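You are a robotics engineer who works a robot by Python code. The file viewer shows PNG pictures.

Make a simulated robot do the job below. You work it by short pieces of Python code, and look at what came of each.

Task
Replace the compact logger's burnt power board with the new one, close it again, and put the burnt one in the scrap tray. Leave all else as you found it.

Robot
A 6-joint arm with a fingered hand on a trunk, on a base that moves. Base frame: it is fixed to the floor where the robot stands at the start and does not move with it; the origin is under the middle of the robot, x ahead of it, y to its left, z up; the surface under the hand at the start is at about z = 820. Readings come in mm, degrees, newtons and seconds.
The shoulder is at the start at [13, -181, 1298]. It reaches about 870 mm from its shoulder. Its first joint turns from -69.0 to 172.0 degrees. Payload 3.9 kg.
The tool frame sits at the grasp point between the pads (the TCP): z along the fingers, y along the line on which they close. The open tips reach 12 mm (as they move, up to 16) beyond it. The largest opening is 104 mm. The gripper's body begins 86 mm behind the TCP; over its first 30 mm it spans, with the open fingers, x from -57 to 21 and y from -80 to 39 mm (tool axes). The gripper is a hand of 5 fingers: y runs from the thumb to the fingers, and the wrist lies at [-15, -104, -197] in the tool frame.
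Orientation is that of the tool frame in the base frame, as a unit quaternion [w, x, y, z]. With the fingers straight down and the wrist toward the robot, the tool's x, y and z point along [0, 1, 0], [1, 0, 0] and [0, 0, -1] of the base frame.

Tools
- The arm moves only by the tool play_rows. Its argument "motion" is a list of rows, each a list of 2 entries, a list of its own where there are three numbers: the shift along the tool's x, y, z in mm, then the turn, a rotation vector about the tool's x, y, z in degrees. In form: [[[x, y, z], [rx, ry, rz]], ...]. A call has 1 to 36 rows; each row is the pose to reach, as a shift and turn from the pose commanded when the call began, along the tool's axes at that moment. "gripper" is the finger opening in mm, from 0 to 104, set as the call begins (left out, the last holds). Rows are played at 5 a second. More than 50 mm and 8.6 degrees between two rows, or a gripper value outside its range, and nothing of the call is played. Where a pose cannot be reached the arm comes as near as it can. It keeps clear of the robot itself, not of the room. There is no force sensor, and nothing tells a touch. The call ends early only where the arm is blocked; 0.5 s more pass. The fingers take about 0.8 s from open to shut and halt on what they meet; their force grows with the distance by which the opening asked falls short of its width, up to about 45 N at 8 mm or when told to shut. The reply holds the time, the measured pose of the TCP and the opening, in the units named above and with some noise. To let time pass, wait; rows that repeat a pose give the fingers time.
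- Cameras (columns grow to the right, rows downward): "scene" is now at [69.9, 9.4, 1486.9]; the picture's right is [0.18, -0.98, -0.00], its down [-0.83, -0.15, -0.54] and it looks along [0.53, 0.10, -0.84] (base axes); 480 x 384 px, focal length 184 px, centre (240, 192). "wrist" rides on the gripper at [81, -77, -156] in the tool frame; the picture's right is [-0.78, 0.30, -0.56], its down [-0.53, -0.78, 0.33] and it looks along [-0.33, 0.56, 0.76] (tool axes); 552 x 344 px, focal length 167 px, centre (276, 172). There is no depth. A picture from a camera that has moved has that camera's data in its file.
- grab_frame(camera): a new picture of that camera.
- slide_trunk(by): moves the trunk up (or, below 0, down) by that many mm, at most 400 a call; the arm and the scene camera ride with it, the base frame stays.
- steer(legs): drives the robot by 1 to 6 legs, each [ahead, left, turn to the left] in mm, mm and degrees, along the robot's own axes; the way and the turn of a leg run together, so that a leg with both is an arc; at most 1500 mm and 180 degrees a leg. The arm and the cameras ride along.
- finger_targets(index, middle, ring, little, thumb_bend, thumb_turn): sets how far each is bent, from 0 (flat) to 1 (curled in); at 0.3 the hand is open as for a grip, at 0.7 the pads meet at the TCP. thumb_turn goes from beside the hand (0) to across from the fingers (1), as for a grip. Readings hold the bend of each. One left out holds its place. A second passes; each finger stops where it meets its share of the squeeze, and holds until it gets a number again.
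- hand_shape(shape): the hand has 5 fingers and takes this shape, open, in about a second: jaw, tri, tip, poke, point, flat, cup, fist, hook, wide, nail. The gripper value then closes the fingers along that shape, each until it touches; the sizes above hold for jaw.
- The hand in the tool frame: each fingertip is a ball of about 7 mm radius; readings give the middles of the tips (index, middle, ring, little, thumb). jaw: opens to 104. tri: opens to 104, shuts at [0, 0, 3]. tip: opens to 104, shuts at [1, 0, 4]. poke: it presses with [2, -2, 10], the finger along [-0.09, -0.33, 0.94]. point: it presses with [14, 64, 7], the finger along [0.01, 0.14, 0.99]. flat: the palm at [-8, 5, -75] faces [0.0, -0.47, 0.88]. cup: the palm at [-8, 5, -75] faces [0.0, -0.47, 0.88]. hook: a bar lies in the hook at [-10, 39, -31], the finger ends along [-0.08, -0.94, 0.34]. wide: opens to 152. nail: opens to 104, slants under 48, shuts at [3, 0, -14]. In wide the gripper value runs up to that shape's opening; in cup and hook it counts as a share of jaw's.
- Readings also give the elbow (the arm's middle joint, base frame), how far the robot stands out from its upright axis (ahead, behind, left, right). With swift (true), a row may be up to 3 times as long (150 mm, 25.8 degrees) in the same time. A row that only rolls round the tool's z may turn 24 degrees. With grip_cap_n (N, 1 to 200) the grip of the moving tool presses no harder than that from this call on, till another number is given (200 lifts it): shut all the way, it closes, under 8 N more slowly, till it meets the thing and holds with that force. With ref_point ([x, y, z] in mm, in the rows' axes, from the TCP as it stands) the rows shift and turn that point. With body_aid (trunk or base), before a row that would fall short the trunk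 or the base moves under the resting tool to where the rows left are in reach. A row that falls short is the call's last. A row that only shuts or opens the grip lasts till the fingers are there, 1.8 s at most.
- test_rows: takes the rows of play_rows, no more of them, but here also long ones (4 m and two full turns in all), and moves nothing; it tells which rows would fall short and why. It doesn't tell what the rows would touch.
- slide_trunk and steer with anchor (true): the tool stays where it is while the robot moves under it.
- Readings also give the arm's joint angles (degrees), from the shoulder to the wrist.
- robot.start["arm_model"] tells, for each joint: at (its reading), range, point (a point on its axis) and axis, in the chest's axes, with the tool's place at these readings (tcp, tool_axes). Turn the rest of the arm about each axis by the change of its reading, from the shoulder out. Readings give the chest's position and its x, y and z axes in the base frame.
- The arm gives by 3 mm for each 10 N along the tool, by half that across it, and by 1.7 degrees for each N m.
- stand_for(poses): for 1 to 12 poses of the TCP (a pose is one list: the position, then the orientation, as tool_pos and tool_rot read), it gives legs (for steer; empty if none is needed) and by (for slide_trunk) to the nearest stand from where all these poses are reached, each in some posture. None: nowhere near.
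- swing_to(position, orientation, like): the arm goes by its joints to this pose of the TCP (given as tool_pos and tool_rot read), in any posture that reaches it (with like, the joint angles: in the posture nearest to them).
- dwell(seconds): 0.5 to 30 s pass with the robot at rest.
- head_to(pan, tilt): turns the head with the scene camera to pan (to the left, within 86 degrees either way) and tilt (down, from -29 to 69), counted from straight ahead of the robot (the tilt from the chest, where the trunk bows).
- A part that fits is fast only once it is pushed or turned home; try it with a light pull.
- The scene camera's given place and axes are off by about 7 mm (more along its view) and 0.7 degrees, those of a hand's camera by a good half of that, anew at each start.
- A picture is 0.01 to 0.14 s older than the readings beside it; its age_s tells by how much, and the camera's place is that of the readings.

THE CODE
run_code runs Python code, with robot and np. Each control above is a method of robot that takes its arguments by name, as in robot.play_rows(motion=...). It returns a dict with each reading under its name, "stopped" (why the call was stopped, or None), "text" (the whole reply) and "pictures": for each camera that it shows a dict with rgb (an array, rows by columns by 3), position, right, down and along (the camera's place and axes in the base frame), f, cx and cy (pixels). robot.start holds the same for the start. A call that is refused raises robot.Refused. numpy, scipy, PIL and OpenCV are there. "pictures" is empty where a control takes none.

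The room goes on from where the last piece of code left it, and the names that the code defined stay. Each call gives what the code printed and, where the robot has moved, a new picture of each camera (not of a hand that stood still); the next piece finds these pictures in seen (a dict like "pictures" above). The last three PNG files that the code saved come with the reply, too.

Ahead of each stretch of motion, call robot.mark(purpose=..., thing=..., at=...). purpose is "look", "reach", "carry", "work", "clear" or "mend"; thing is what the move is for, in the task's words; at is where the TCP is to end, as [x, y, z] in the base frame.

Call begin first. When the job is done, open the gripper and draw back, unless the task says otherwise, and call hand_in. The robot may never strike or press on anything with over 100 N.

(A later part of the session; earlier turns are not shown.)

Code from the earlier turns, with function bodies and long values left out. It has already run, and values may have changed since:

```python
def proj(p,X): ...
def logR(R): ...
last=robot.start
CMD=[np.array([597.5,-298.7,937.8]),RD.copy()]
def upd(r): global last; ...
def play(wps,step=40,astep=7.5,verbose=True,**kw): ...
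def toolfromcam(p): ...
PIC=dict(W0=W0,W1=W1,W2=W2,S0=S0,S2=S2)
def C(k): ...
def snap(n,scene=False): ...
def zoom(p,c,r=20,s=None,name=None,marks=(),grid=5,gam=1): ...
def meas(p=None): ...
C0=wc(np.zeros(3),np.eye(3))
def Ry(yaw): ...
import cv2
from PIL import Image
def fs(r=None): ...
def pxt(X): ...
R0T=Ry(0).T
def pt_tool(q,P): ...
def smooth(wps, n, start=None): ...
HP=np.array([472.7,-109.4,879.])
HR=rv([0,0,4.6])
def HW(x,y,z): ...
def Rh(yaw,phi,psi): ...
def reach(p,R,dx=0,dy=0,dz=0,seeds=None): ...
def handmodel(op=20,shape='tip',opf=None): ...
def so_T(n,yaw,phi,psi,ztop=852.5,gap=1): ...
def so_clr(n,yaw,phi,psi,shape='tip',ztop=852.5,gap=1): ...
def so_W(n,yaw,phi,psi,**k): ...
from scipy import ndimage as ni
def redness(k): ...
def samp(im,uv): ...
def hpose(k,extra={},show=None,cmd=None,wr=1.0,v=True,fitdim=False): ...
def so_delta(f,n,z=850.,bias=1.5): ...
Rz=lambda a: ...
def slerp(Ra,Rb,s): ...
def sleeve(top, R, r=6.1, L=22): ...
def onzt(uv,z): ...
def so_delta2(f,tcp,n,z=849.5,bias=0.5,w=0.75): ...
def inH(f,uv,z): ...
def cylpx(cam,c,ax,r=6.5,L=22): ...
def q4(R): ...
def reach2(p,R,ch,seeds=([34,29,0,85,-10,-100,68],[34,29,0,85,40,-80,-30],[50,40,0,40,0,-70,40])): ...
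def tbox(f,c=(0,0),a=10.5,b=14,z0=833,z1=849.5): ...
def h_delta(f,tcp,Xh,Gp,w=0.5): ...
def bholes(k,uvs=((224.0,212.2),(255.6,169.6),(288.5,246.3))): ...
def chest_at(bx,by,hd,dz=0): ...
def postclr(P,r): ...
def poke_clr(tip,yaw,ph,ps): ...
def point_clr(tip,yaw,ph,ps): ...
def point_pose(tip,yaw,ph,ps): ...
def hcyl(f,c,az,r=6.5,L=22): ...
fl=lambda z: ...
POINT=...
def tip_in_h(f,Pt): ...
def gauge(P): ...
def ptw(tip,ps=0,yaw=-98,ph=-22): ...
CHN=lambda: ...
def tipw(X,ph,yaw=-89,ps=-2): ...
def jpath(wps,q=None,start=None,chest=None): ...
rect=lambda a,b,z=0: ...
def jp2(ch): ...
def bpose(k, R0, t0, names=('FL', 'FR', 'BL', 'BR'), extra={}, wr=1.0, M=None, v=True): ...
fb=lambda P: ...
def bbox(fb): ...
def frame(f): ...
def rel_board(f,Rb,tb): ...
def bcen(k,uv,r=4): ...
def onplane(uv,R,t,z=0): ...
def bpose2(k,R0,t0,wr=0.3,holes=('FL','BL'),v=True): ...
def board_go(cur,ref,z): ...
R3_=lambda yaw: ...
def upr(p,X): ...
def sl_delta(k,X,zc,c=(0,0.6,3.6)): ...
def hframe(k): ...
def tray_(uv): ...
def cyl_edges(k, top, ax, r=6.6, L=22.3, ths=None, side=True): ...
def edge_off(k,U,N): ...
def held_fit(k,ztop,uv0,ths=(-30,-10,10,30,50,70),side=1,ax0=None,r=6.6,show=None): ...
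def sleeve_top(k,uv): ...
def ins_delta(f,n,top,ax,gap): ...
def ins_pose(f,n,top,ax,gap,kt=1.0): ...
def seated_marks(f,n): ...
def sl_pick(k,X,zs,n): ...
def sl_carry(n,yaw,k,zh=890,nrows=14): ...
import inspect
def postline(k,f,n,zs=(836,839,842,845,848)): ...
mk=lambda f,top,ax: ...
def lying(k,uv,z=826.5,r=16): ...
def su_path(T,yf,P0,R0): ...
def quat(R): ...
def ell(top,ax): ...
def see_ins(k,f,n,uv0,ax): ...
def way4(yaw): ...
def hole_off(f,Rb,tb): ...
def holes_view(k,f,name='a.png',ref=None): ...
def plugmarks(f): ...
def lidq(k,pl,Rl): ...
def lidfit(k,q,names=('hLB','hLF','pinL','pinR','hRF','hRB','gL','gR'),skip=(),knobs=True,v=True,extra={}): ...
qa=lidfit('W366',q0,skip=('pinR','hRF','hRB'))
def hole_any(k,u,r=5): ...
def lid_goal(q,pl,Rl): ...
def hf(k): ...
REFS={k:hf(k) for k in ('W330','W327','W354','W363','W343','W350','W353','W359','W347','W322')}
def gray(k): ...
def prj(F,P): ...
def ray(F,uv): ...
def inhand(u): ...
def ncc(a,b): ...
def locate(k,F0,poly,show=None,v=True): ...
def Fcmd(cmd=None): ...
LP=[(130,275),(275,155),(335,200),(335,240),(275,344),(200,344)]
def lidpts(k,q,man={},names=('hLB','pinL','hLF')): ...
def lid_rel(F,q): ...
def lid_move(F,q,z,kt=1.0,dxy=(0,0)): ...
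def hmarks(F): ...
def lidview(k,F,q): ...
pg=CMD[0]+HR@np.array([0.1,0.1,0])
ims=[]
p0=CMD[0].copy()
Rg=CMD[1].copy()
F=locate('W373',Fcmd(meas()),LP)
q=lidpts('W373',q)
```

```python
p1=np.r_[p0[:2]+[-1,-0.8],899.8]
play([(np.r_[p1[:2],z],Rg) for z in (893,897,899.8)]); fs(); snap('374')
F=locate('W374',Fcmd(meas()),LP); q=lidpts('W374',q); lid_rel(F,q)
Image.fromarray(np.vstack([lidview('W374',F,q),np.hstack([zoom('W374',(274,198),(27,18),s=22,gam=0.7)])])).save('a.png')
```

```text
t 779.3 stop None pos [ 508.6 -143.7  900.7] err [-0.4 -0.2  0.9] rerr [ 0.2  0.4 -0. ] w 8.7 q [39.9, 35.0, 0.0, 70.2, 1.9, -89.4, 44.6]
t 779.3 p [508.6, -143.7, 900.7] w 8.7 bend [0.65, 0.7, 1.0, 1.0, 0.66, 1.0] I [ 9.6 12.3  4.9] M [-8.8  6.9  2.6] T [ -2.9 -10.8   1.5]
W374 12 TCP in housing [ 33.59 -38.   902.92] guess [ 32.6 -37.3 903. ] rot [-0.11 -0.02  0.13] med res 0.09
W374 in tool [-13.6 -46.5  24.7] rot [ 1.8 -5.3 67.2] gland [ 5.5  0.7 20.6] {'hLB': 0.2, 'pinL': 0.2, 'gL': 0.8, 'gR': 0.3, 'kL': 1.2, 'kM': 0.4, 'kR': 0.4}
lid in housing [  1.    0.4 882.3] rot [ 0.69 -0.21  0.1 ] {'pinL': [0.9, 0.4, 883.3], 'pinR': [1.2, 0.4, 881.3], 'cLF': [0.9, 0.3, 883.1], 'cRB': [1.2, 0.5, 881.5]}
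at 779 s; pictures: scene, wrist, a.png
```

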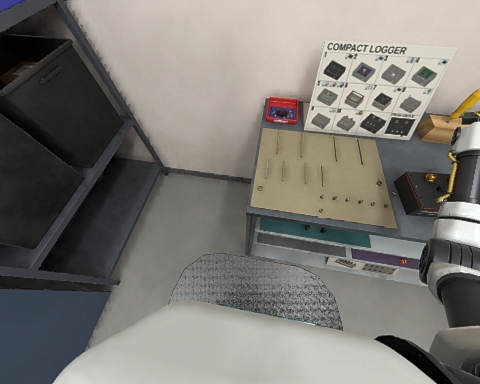

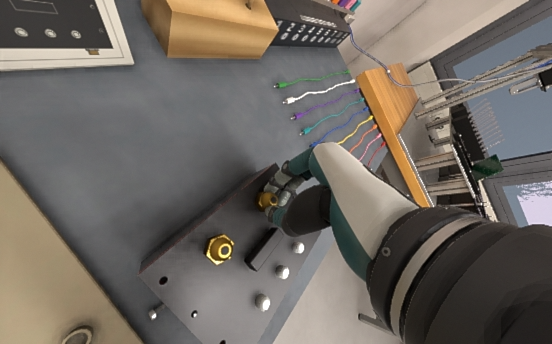

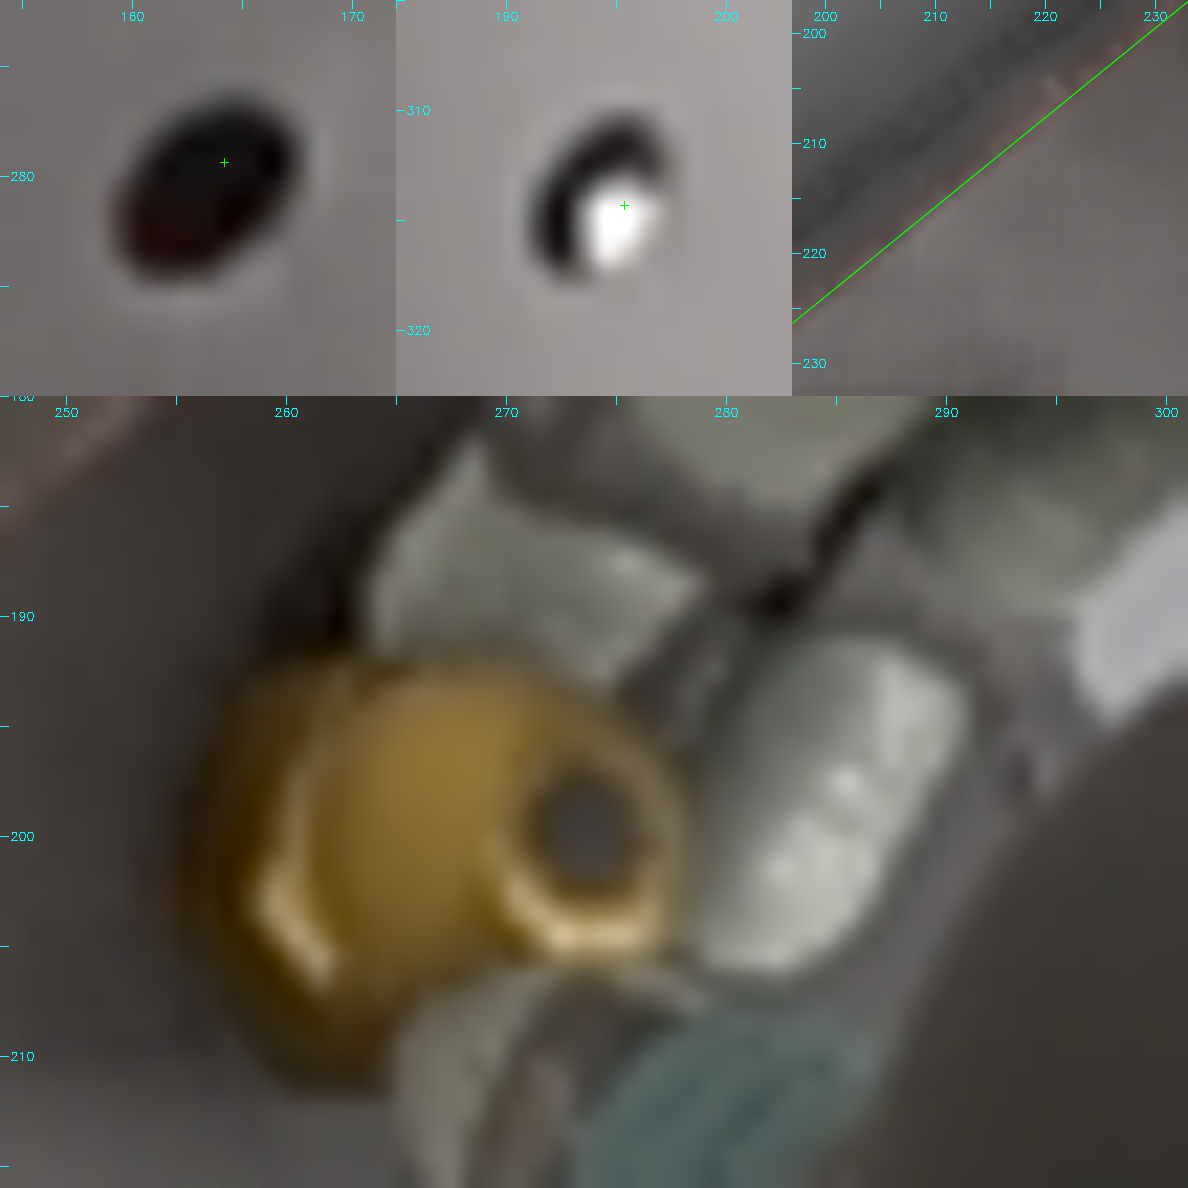

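```python
g=pt_tool(q,(36.1,-36.2,0)); Rn=Ry(-62.5); Gw=CMD[0]+CMD[1]@g; Gw[2]+=0.9
tg=Gw-Rn@np.array([1.5,0.5,14.3]); print(tg)
play([(CMD[0],CMD[1])],gripper=30,grip_cap_n=200,verbose=False)
play(smooth([(tg+[0,0,3],Rn),(tg,Rn)],3)); fs(); snap('375')
F=locate('W375',Fcmd(meas()),LP); q=np.r_[F[0]@np.array([0.5,0.3,3])+F[1],logR(R0T.T@F[0])]; q=lidpts('W375',q); lid_rel(F,q)
zoom('W375',(272,202),(22,20),gam=0.7,name='a.png')
```

```text
[ 511.   -141.36  894.08]
t 782.1 stop None pos [ 511.5 -141.5  894.3] err [ 0.5 -0.1  0.2] rerr [-0.1 -0.   0.2] w 31.6 q [34.6, 36.1, 0.0, 75.6, 3.0, -85.6, 49.5]
t 782.1 p [511.5, -141.5, 894.3] w 31.6 bend [0.58, 0.59, 0.95, 0.96, 0.57, 1.0] I [ 9.1 22.   4.2] M [-8.2 22.1  3.6] T [  0.1 -22.8   3.6]
W375 12 TCP in housing [ 35.98 -35.11 897.23] guess [ 36.  -35.3 896.3] rot [-0.17 -0.04  0.2 ] med res 0.12
W375 in tool [-18.6 -46.2  15.2] rot [ 0.2 -0.8 67.4] gland [ 0.8  1.  14.5] {'hLB': 0.1, 'pinL': 0.4, 'gL': 0.1, 'gR': 0.1, 'kL': 0.9, 'kM': 0.2, 'kR': 0.5}
lid in housing [  0.8   0.2 882.1] rot [-0.29 -0.71  0.29] {'pinL': [0.4, 0.3, 881.8], 'pinR': [1.2, 0.3, 882.6], 'cLF': [0.4, -0.1, 880.8], 'cRB': [1.3, 0.6, 883.3]}
a.png origin 250 182 scale 25
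at 782 s; pictures: scene, wrist, a.png
```

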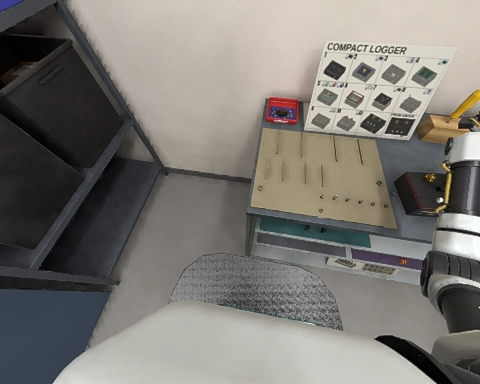

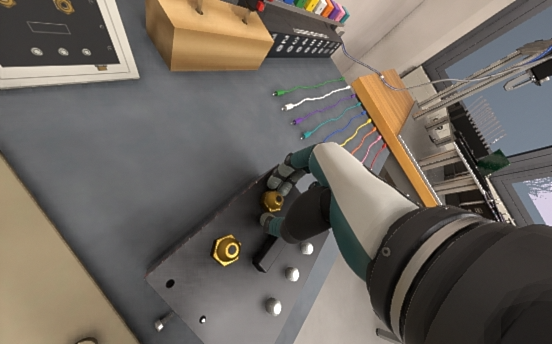

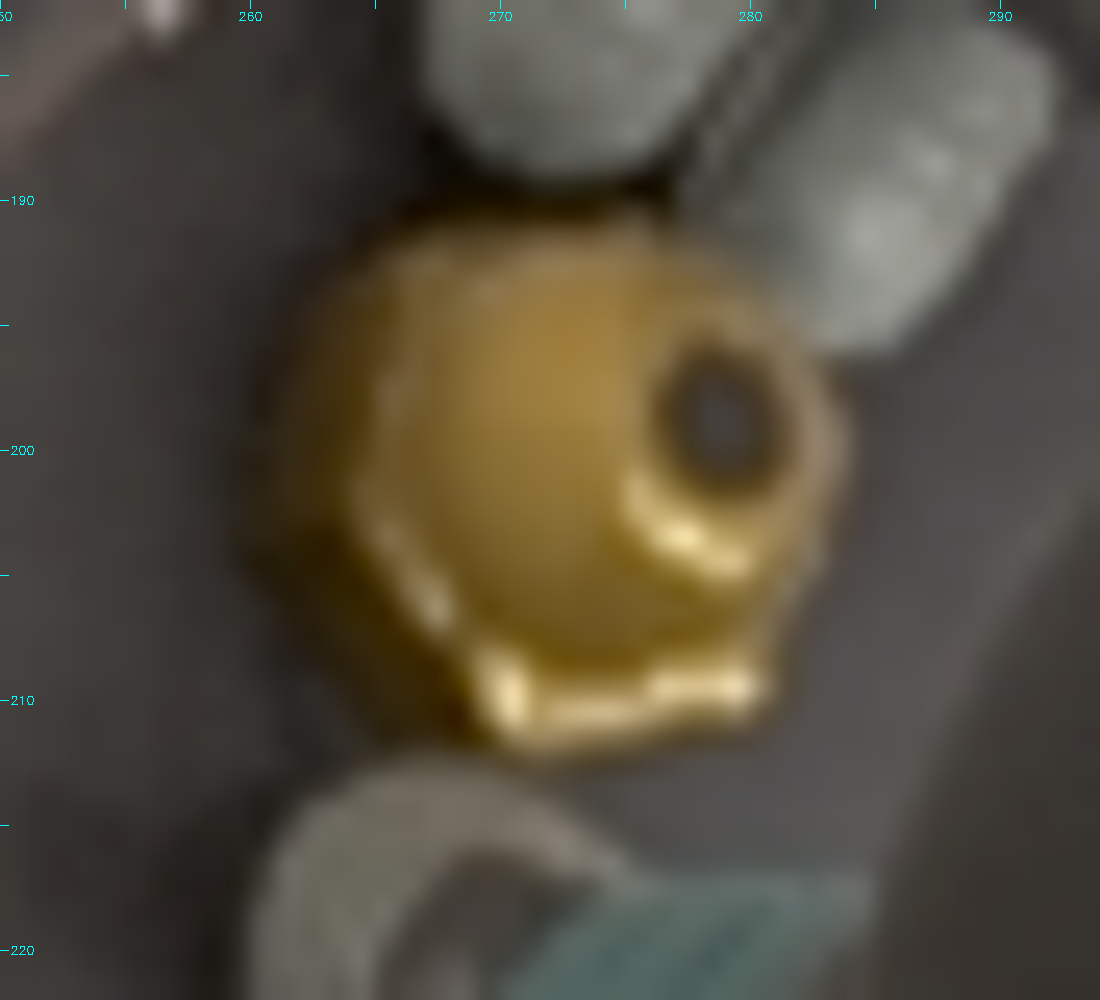

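```python
play([(tg,Rn)]*2,gripper=0,grip_cap_n=10); fs(); snap('376')
play([(tg+[0,0,z],Rn) for z in (1.5,3.2)]); fs(); snap('377')
for k in ('W376','W377'):
    F=locate(k,Fcmd(meas()),LP); q=lidpts(k,q); lid_rel(F,q)
def hexmarks(q,c,ang,R=12.8):
    th=np.radians(ang+60*np.arange(7)); return [pxt(np.array([pt_tool(q,(c[0]+R*np.cos(t),c[1]+R*np.sin(t),z)) for t in th])) for z in (11.5,)]
q375=lidpts('W375',q)
ims=[lidview('W377',F,q)]
b=np.hstack([zoom('W375',(272,202),(18,18),s=11,gam=0.7,marks=hexmarks(q375,(36.1,-36.2),0)),zoom('W365',(272,202),(18,18),s=11,gam=0.7,marks=hexmarks(lidfit('W365',qa,skip=('pinR','hRF','hRB')),(36.1,-36.2),0)),zoom('W375',(228,250),(18,18),s=11,gam=0.7,marks=hexmarks(q375,(36.1,36.2),0))])
Image.fromarray(np.vstack([ims[0],b])).save('a.png')
```

```text
t 783.1 stop None pos [ 510.6 -142.3  896.1] err [-0.4 -0.9  2. ] rerr [0. 0. 0.] w 14.9 q [34.8, 36.1, 0.0, 75.3, 2.9, -85.6, 49.4]
t 783.1 p [510.6, -142.3, 896.1] w 14.9 bend [0.64, 0.66, 0.95, 0.96, 0.63, 1.0] I [ 8.  14.5  3.7] M [-9.5 11.2  3.4] T [ -0.2 -16.4   3.6]
t 784.0 stop None pos [ 508.5 -142.1  896.3] err [-2.5 -0.7 -1. ] rerr [-0.1  0.2 -0.1] w 11.7 q [34.8, 36.1, 0.0, 75.4, 2.8, -85.9, 49.4]
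t 784.0 p [508.5, -142.1, 896.3] w 11.7 bend [0.66, 0.67, 0.99, 0.99, 0.65, 1.0] I [ 9.6 12.   4.2] M [-8.2 11.   3. ] T [  0.2 -13.5   1.9]
W376 13 TCP in housing [ 35.32 -36.11 897.78] guess [ 33.3 -35.5 897.6] rot [-0.09  0.09  0.01] med res 0.12
W376 in tool [-17.4 -46.8  15.3] rot [ 0.4 -0.6 67.5] gland [ 2.   0.5 14.8] {'hLB': 0.1, 'pinL': 0.2, 'gL': 0.2, 'gR': 0.1, 'kL': 0.8, 'kM': 0.3, 'kR': 0.3}
lid in housing [  1.1   0.2 882.6] rot [-0.06 -0.49  0.28] {'pinL': [0.7, 0.3, 882.6], 'pinR': [1.5, 0.3, 882.7], 'cLF': [0.6, -0.1, 881.9], 'cRB': [1.5, 0.6, 883.2]}
W377 12 TCP in housing [ 34.59 -36.38 897.72] guess [ 33.3 -35.5 897.6] rot [-0.03 -0.05  0.07] med res 0.1
W377 in tool [-16.7 -47.   15.5] rot [ 0.  -0.7 67.6] gland [ 2.9  0.2 14.9] {'hLB': 0.1, 'pinL': 0.3, 'gL': 0.5, 'gR': 0.3, 'kL': 1.0, 'kM': 0.2, 'kR': 0.2}
lid in housing [  1.    0.6 882.4] rot [-0.4  -0.23  0.34] {'pinL': [0.5, 0.6, 881.8], 'pinR': [1.4, 0.6, 883.0], 'cLF': [0.4, 0.2, 881.5], 'cRB': [1.5, 1.0, 883.2]}
W375 in tool [-18.5 -46.2  15.3] rot [ 0.3 -1.  67.5] gland [ 0.9  1.1 14.5] {'hLB': 0.1, 'pinL': 0.5, 'gL': 0.1, 'gR': 0.2, 'kL': 1.1, 'kM': 0.2, 'kR': 0.8}
W365 in tool [-11.6 -49.4  15.8] rot [ 0.9 -1.  58.8] gland [ 0.6  0.3 15.2] {'hLB': 0.0, 'pinL': 0.1, 'gL': 0.1, 'gR': 0.1, 'kL': 0.3, 'kM': 0.4, 'kR': 0.4}
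at 784 s; pictures: scene, wrist, a.png
```

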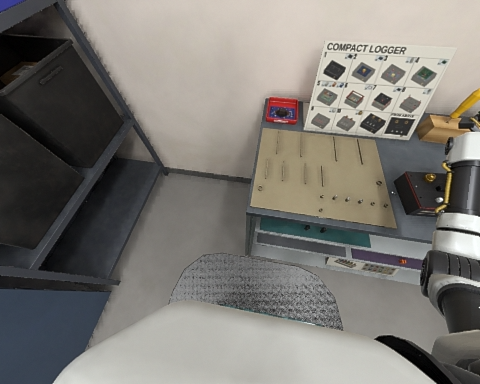

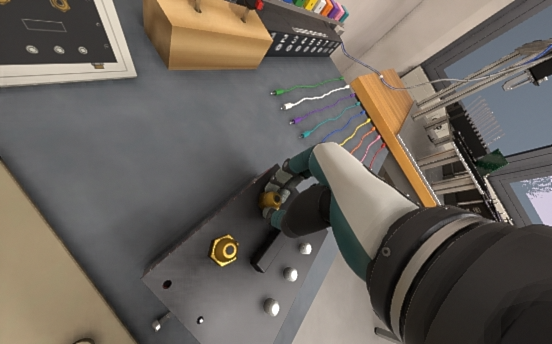

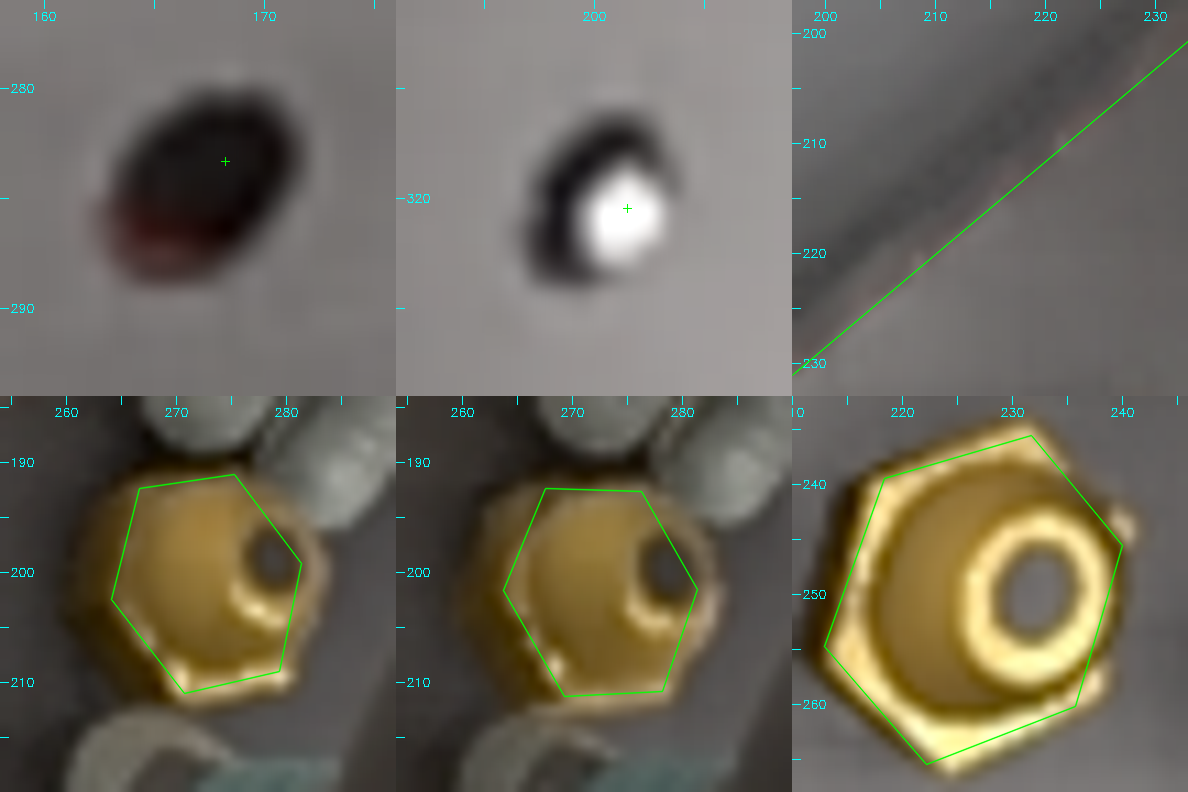

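```python
robot.mark(purpose='clear',thing='lid',at=[450.,10.,935.])
play([(tg+[0,0,1.5],Rn)],gripper=34,grip_cap_n=200); fs()
w=[(tg+[0,0,28],Rn),(np.array([495,-100,938.]),Ry(-56)),(np.array([440,20,930.]),Ry(-42))]
o=jpath(w); print(max(x[0] for x in o),o[-1])
play(smooth(w,11)); fs(); snap('378',True)
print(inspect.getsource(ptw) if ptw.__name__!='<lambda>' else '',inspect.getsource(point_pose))
def onx(uv,x):
    d=C0['along']+(uv[0]-276)/C0['f']*C0['right']+(uv[1]-172)/C0['f']*C0['down']; return C0['position']+d*(x-C0['position'][0])/d[0]
a=zoom('W338',(295,188),(32,40),s=10,gam=0.6); b=zoom('W335',(295,188),(32,40),s=10,gam=0.6); Image.fromarray(np.hstack([a,b])).save('a.png')
print(pxt(np.array([(-8.4,-3.9,-47.4),(-8.9,-2.9,-56.7),(-9,12,-21),(-9,-9,-37)])))
```

```text
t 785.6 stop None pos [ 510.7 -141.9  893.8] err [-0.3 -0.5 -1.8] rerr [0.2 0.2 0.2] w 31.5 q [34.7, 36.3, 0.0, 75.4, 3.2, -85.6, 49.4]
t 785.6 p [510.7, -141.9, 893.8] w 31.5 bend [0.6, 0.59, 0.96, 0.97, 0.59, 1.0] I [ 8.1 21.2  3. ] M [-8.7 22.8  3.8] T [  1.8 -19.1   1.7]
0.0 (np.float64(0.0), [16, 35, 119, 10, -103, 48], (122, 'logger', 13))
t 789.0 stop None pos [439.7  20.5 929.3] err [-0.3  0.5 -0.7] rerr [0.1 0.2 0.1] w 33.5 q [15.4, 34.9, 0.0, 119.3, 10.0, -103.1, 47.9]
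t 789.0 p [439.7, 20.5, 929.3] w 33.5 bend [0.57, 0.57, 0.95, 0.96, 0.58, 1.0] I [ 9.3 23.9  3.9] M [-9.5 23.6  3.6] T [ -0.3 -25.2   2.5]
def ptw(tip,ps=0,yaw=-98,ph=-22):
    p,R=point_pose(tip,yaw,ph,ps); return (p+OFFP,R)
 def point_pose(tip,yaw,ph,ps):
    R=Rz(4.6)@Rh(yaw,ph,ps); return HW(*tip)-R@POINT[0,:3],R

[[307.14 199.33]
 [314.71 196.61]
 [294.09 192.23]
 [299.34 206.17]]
at 789 s; pictures: scene, wrist, a.png
```

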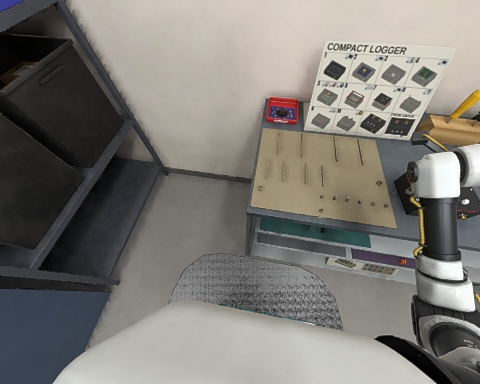

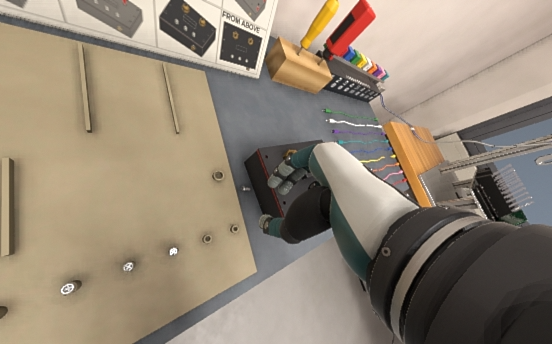

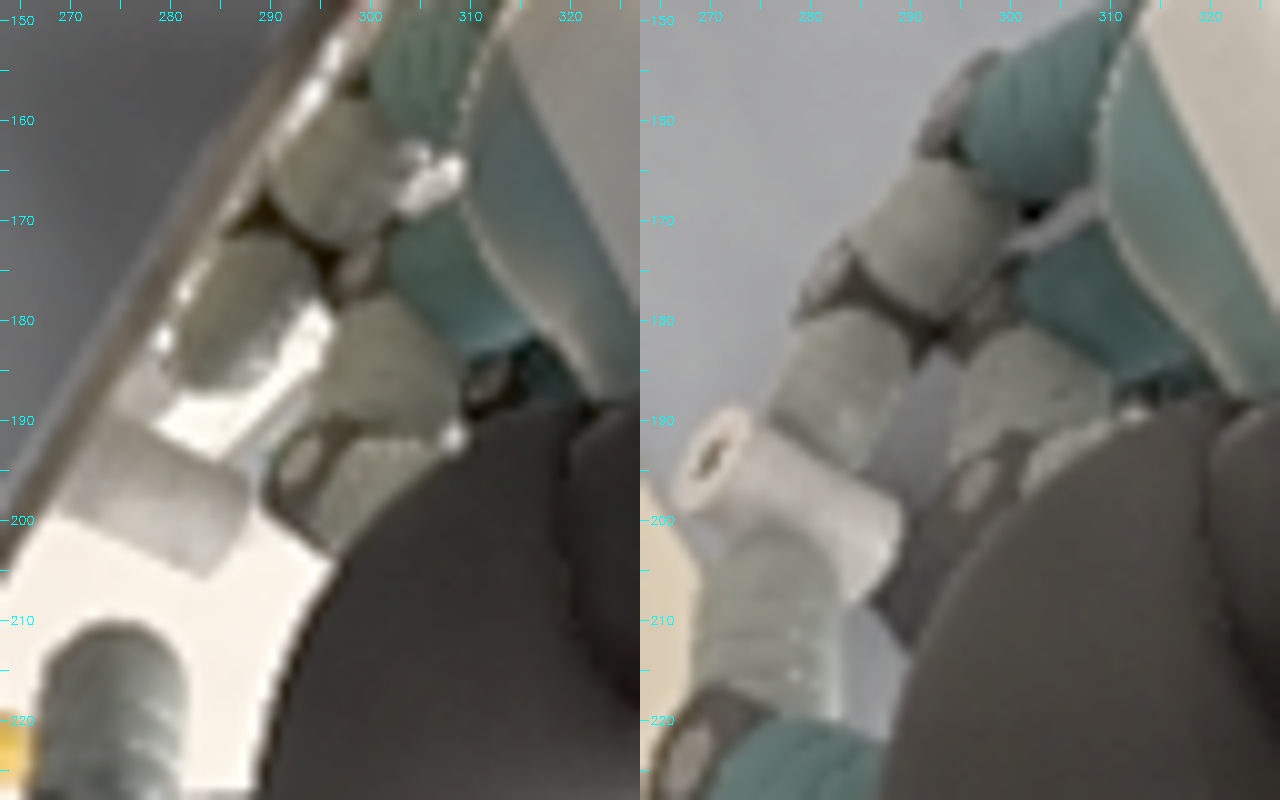

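```python
for n,uv in (('mPIP',(298,179)),('mDIP',(297,196)),('mPIP open',(298.5,176)),('mDIP open',(293.3,194))): print(n,[onx(uv,x).round(1) for x in (0,-2,-4)])
print('ring PIP',[onx((311.5,186),x).round(1) for x in (-18,-21)])
for n,uv in (('iPIP',(294,160)),('iDIP',(282,175))): print(n,[onx(uv,x).round(1) for x in (11,14,17)])
print(POINT)
F=locate('W378',Fcmd(meas()),[(240,150),(320,135),(320,230),(270,225)])
zoom('W378',(246,189),(16,16),gam=0.7,name='a.png')
for k in ('W375','W363','W351'):
    pass
zoom('W372',(153,315),(16,16),gam=0.8,name='b.png')
```

```text
mPIP [array([  0. ,  19.8, -35.2]), array([ -2. ,  22.2, -32.1]), array([ -4. ,  24.6, -29.1])]
mDIP [array([  0. ,  -3.4, -41.6]), array([ -2. ,  -1.5, -38.7]), array([ -4. ,   0.4, -35.8])]
mPIP open [array([  0. ,  24.1, -34.6]), array([ -2. ,  26.7, -31.5]), array([ -4. ,  29.2, -28.4])]
mDIP open [array([  0. ,   0.9, -34.3]), array([ -2. ,   2.9, -31.2]), array([ -4. ,   4.8, -28.1])]
ring PIP [array([-18. ,  20.8, -37.7]), array([-21. ,  23.8, -34. ])]
iPIP [array([ 11. ,  40.2, -33.6]), array([ 14. ,  35.2, -38.9]), array([ 17. ,  30.2, -44.3])]
iDIP [array([ 11. ,  25.1, -17.3]), array([ 14. ,  20.7, -23.3]), array([ 17. ,  16.3, -29.3])]
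[[ 13.7   64.3   -0.5    7.  ]
 [ 13.76  63.74  -3.5    7.1 ]
 [ 13.82  63.18  -6.5    7.2 ]
 [ 13.88  62.62  -9.5    7.3 ]
 [ 13.94  62.06 -12.5    7.4 ]
 [ 14.    61.5  -15.5    7.5 ]
 [ 14.    61.5  -15.5    7.5 ]
 [ 14.    60.4  -19.6    7.7 ]
 [ 14.    59.3  -23.7    7.9 ]
 [ 14.    58.2  -27.8    8.1 ]
 [ 14.    57.1  -31.9    8.3 ]
 [ 14.    56.   -36.     8.5 ]
 [ 14.    56.   -36.     8.5 ]
 [ 13.6   51.   -41.2    8.8 ]
 [ 13.2   46.   -46.4    9.1 ]
 [ 12.8   41.   -51.6    9.4 ]
 [ 12.4   36.   -56.8    9.7 ]
 [ 12.    31.   -62.    10.  ]
 [ 19.3   33.5  -28.     7.  ]
 [ 20.24  29.4  -29.4    7.3 ]
 [ 21.18  25.3  -30.8    7.6 ]
 [ 22.12  21.2  -32.2    7.9 ]
 [ 23.06  17.1  -33.6    8.2 ]
 [ 24.    13.   -35.     8.5 ]
 [ 24.    13.   -35.     8.5 ]
 [ 22.2    6.8  -40.     9.6 ]
 [ 20.4    0.6  -45.    10.7 ]
 [ 18.6   -5.6  -50.    11.8 ]
 [ 16.8  -11.8  -55.    12.9 ]
 [ 15.   -18.   -60.    14.  ]
 [ 15.   -18.   -60.    14.  ]
 [ 12.   -21.4  -66.    14.2 ]
 [  9.   -24.8  -72.    14.4 ]
 [  6.   -28.2  -78.    14.6 ]
 [  3.   -31.6  -84.    14.8 ]
 [  0.   -35.   -90.    15.  ]
 [ -9.    33.   -62.    10.  ]
 [ -9.    30.2  -54.4    9.7 ]
 [ -9.    27.4  -46.8    9.4 ]
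 [ -9.    24.6  -39.2    9.1 ]
 [ -9.    21.8  -31.6    8.8 ]
 [ -9.    19.   -24.     8.5 ]
 [ -9.    19.   -24.     8.5 ]
 [ -9.    15.2  -24.6    8.3 ]
 [ -9.    11.4  -25.2    8.1 ]
 [ -9.     7.6  -25.8    7.9 ]
 [ -9.     3.8  -26.4    7.7 ]
 [ -9.     0.   -27.     7.5 ]
 [ -9.     0.   -27.     7.5 ]
 [ -8.96  -0.4  -30.     7.4 ]
 [ -8.92  -0.8  -33.     7.3 ]
 [ -8.88  -1.2  -36.     7.2 ]
 [ -8.84  -1.6  -39.     7.1 ]
 [ -8.8   -2.   -42.     7.  ]
 [-28.    31.   -64.    10.  ]
 [-27.8   28.   -57.     9.7 ]
 [-27.6   25.   -50.     9.4 ]
 [-27.4   22.   -43.     9.1 ]
 [-27.2   19.   -36.     8.8 ]
 [-27.    16.   -29.     8.5 ]
 [-27.    16.   -29.     8.5 ]
 [-26.8   12.   -30.2    8.3 ]
 [-26.6    8.   -31.4    8.1 ]
 [-26.4    4.   -32.6    7.9 ]
 [-26.2   -0.   -33.8    7.7 ]
 [-26.    -4.   -35.     7.5 ]
 [-26.    -4.   -35.     7.5 ]
 [-25.9   -4.6  -38.2    7.4 ]
 [-25.8   -5.2  -41.4    7.3 ]
 [-25.7   -5.8  -44.6    7.2 ]
 [-25.6   -6.4  -47.8    7.1 ]
 [-25.5   -7.   -51.     7.  ]
 [-47.    27.   -72.    10.  ]
 [-46.2   24.2  -66.     9.6 ]
 [-45.4   21.4  -60.     9.2 ]
 [-44.6   18.6  -54.     8.8 ]
 [-43.8   15.8  -48.     8.4 ]
 [-43.    13.   -42.     8.  ]
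 [-43.    13.   -42.     8.  ]
 [-42.2    9.6  -42.2    7.8 ]
 [-41.4    6.2  -42.4    7.6 ]
 [-40.6    2.8  -42.6    7.4 ]
 [-39.8   -0.6  -42.8    7.2 ]
 [-39.    -4.   -43.     7.  ]
 [-39.    -4.   -43.     7.  ]
 [-38.92  -5.   -45.3    7.  ]
 [-38.84  -6.   -47.6    7.  ]
 [-38.76  -7.   -49.9    7.  ]
 [-38.68  -8.   -52.2    7.  ]
 [-38.6   -9.   -54.5    7.  ]]
W378 5 TCP in housing [-21.59 132.5  931.07] guess [-22.9 131.7 931. ] rot [0.02 0.   0.11] med res 0.07
a.png origin 230 173 scale 31
b.png origin 137 299 scale 31
at 789 s; pictures: a.png, b.png
```

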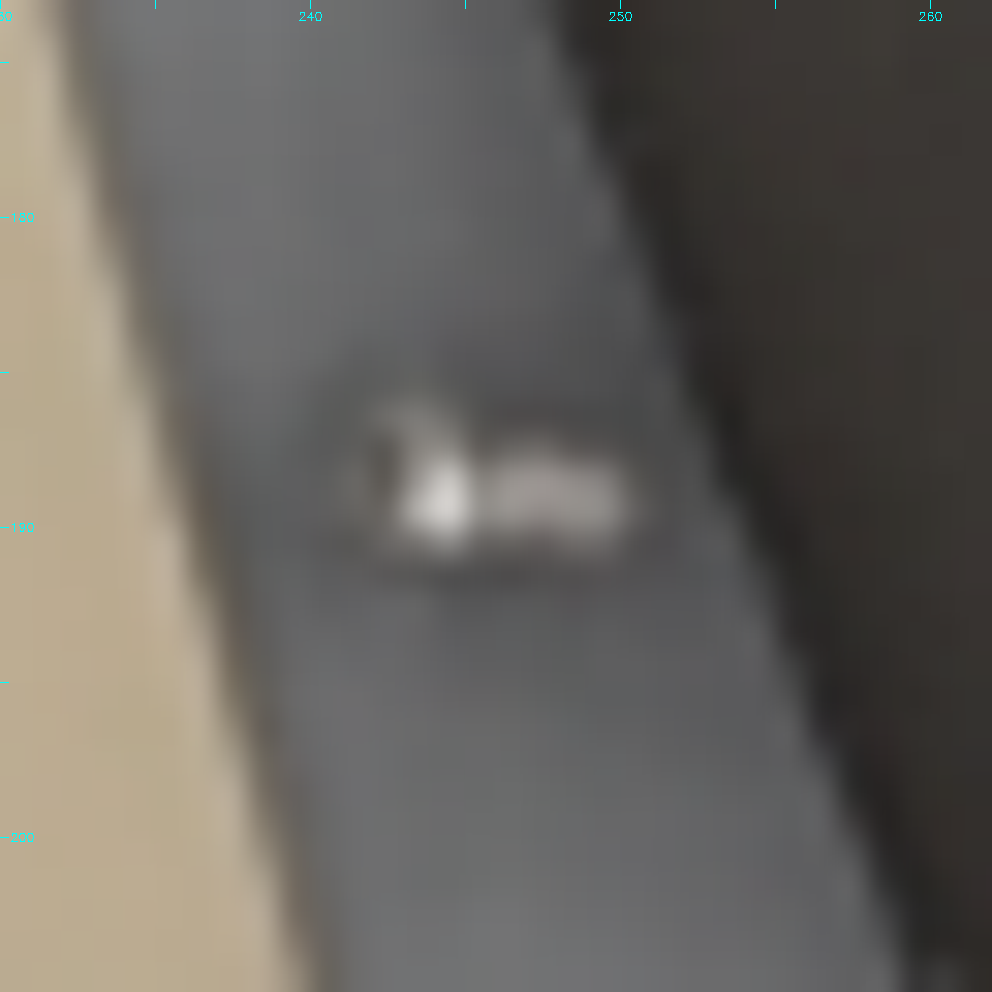

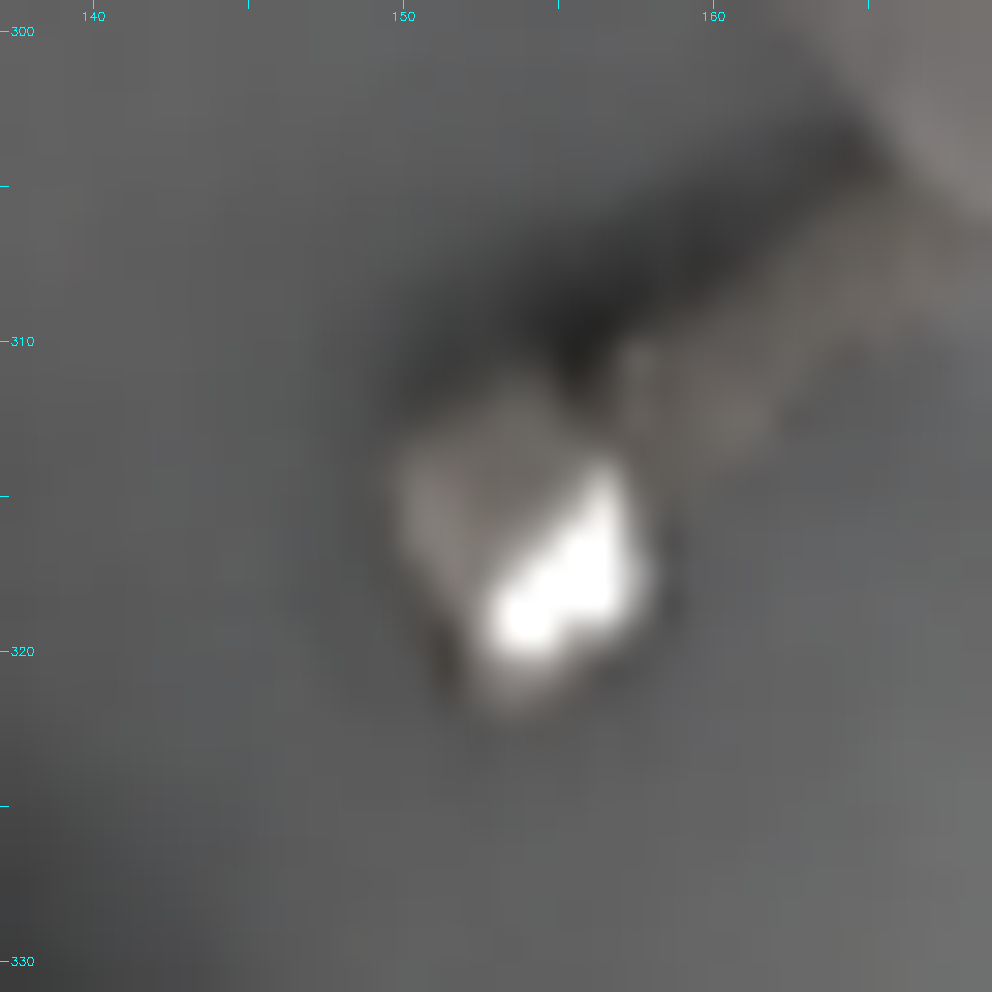

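```python
def onH(F,uv,z):
    o,d=ray(F,uv); return o+d*(z-879-o[2])/d[2]
def toW(X): return HP+HR@X
def matedge(k,F,rows,x0,x1):
    im=PIC[k]['rgb'].astype('f4'); y=im[...,0]-im[...,2]; out=[]
    for v in rows:
        pr=ni.gaussian_filter1d(y[v,x0:x1],0.8); j=np.argmin(np.diff(pr)); a=pr[max(j-4,0)]; b=pr[j+5]; s=np.clip((pr[j-3:j+5]-b)/(a-b),0,1).sum()
        out.append(toW(onH(F,(x0+j-3+s,v+.5),820))[:2].round(1).tolist())
    return out
print(matedge('W378',F,range(90,260,20),195,258))
print('head',toW(onH(F,(243.3,188.4),823.6)),'tip',toW(onH(F,(250.2,189.2),822)))
print('wall base',[toW(onH(F,u,820)).round(1) for u in ((247.6,173),(253.2,190),(259,205))],[HW(x,89.8,820).round(1) for x in (-64,0,64)])
for k in ('W363','W330'):
    Fk=REFS[k]; 
F372=locate('W372',Fcmd((np.array([510.,-142.7,895.7]),toolfromcam(PIC['W372'])[1])),LP)
print('head',toW(onH(F372,(153.7,316.6),823.6)), 'mat top edge',[toW(onH(F372,u,828)).round(1) for u in ((0,153),(60,227),(140,330))])
zoom('W372',(80,255),(80,89),name='a.png',grid=10)
```

```text
[[688.6, 13.6], [642.8, 13.6], [599.2, 13.9], [557.8, 14.2], [518.4, 14.2], [480.8, 14.4], [445.0, 14.7], [410.6, 14.5], [377.8, 14.7]]
head [481.22   1.74 823.6 ] tip [477.41 -12.04 822.  ]
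wall base [array([509.2, -17.2, 820. ]), array([475. , -18.8, 820. ]), array([445.4, -21.8, 820. ])] [array([401.7, -25. , 820. ]), array([465.5, -19.9, 820. ]), array([529.3, -14.8, 820. ])]
W372 14 TCP in housing [ 34.08 -36.62 899.39] guess [ 34.5 -36.2 897.9] rot [-0.14  0.04  0.17] med res 0.08
head [479.02   2.13 823.6 ] mat top edge [array([671.7,  14.8, 828. ]), array([597.4,  13.7, 828. ]), array([479.8,  13.6, 828. ])]
a.png origin 0 166 scale 5
at 789 s; pictures: a.png
```

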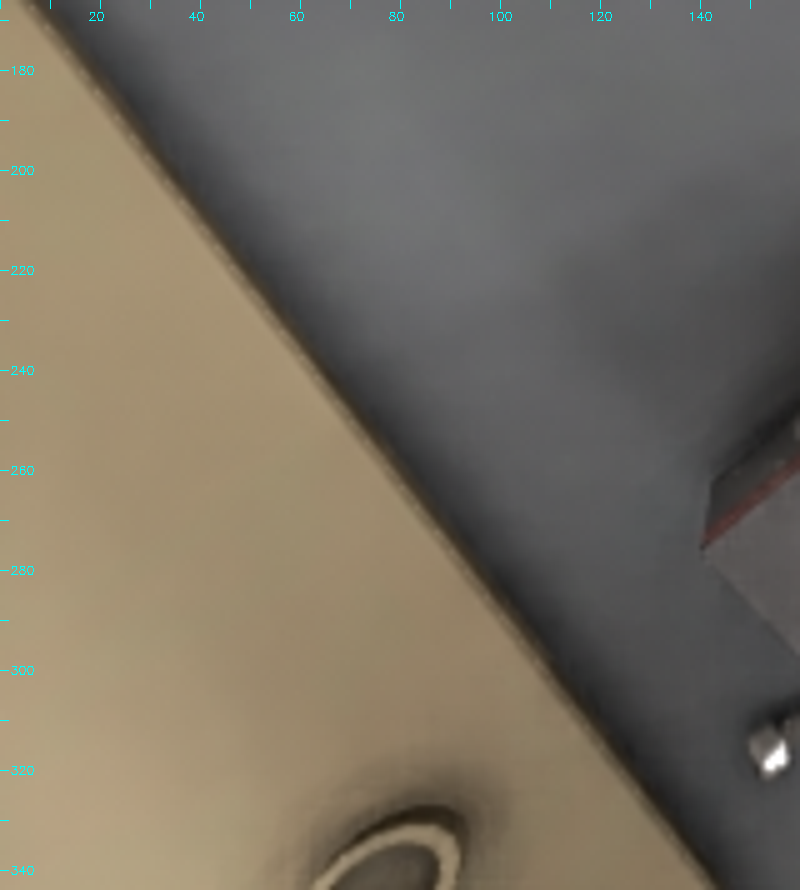

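```python
robot.mark(purpose='mend',thing='screw',at=[410.,60.,830.])
r=upd(robot.finger_targets(index=0.12,middle=0.12,ring=1,little=1,thumb_bend=0.1,thumb_turn=1)); print(r['bend'],r['fingertips']); snap('379',True)
TIPS=np.array(r['fingertips']); zoom('W379',(290,165),(45,40),gam=0.7,name='a.png',marks=list(pxt(TIPS[:2])))
```

```text
[0.14, 0.13, 1.0, 1.0, 0.03, 0.96] [[8.5, 78.7, -8.3], [-10.7, 88.2, -5.3], [-26.1, -10.2, -62.1], [-36.4, -8.9, -67.4], [0.9, -74.6, -6.2]]
a.png origin 245 125 scale 12
at 790 s; pictures: scene, wrist, a.png
```

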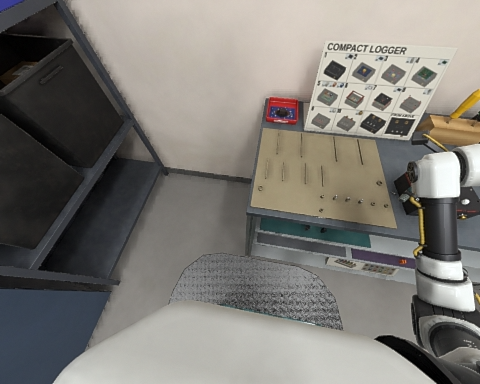

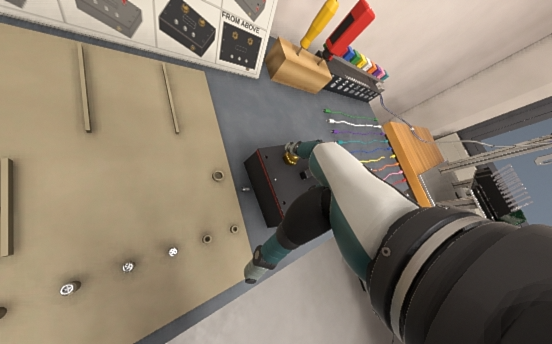

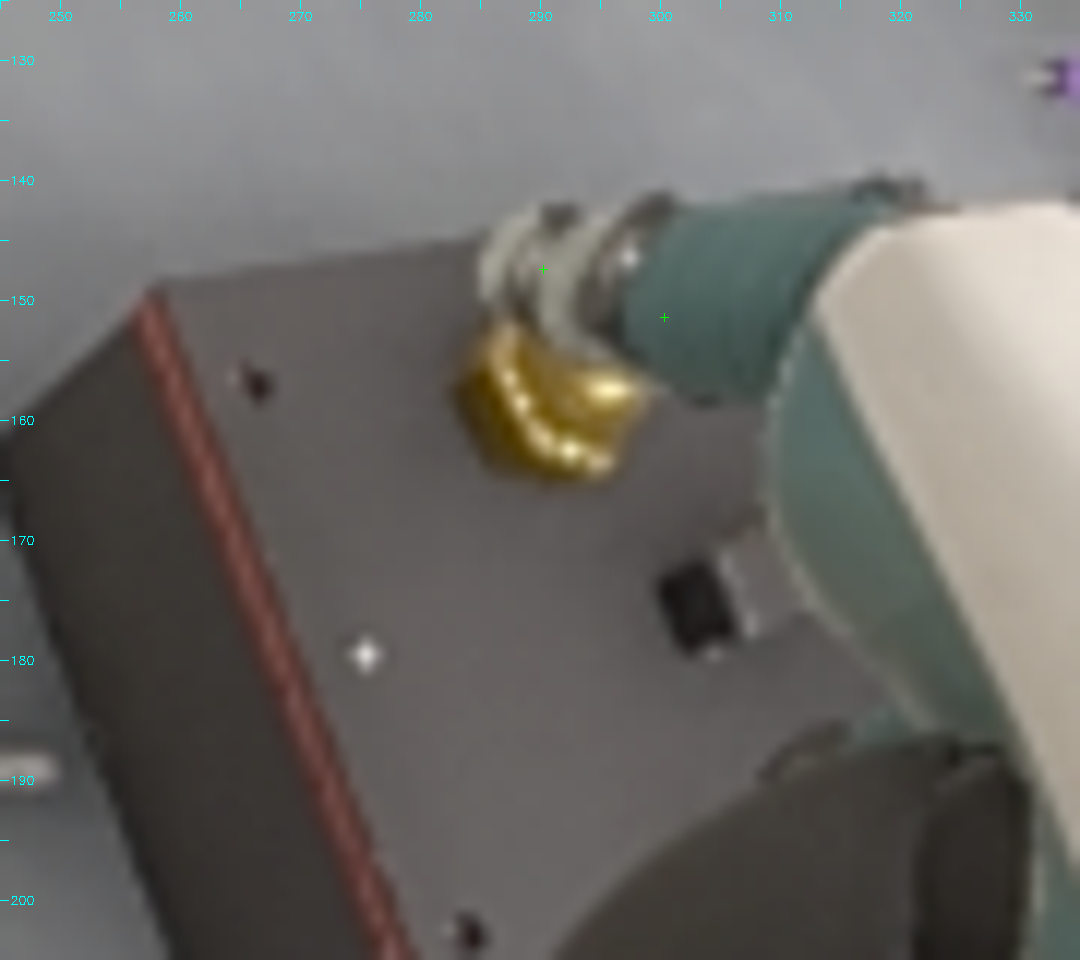

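```python
a=zoom('W355',(295,160),(26,22),s=13,gam=0.7); b=zoom('W379',(297,152),(26,22),s=13,gam=0.7); Image.fromarray(np.hstack([a,b])).save('a.png')
for n,uv in (('PIP.14',(297.5,146.5)),('DIP.14',(290,147)),('PIP.34',(291.5,153.5)),('DIP.34',(282.5,158))): print(n,[onx(uv,x).round(1) for x in (14,16,18)])
p=C('W378')
zoom('W378',(215,225),(35,30),gam=0.8,name='b.png',marks=[proj(p,np.array([421,y,z])) for y in (39,80) for z in (828,834,840)])
```

```text
PIP.14 [array([ 14. ,  57.6, -37. ]), array([ 16. ,  53.6, -40.6]), array([ 18. ,  49.6, -44.3])]
DIP.14 [array([ 14. ,  68.7, -18.4]), array([ 16. ,  64.4, -22.5]), array([ 18. ,  60. , -26.7])]
PIP.34 [array([ 14. ,  51.2, -28.3]), array([ 16. ,  47.4, -32.2]), array([ 18. ,  43.6, -36. ])]
DIP.34 [array([14. , 54.6, -8.4]), array([ 16. ,  50.7, -12.8]), array([ 18. ,  46.7, -17.3])]
b.png origin 180 195 scale 16
at 790 s; pictures: a.png, b.png
```

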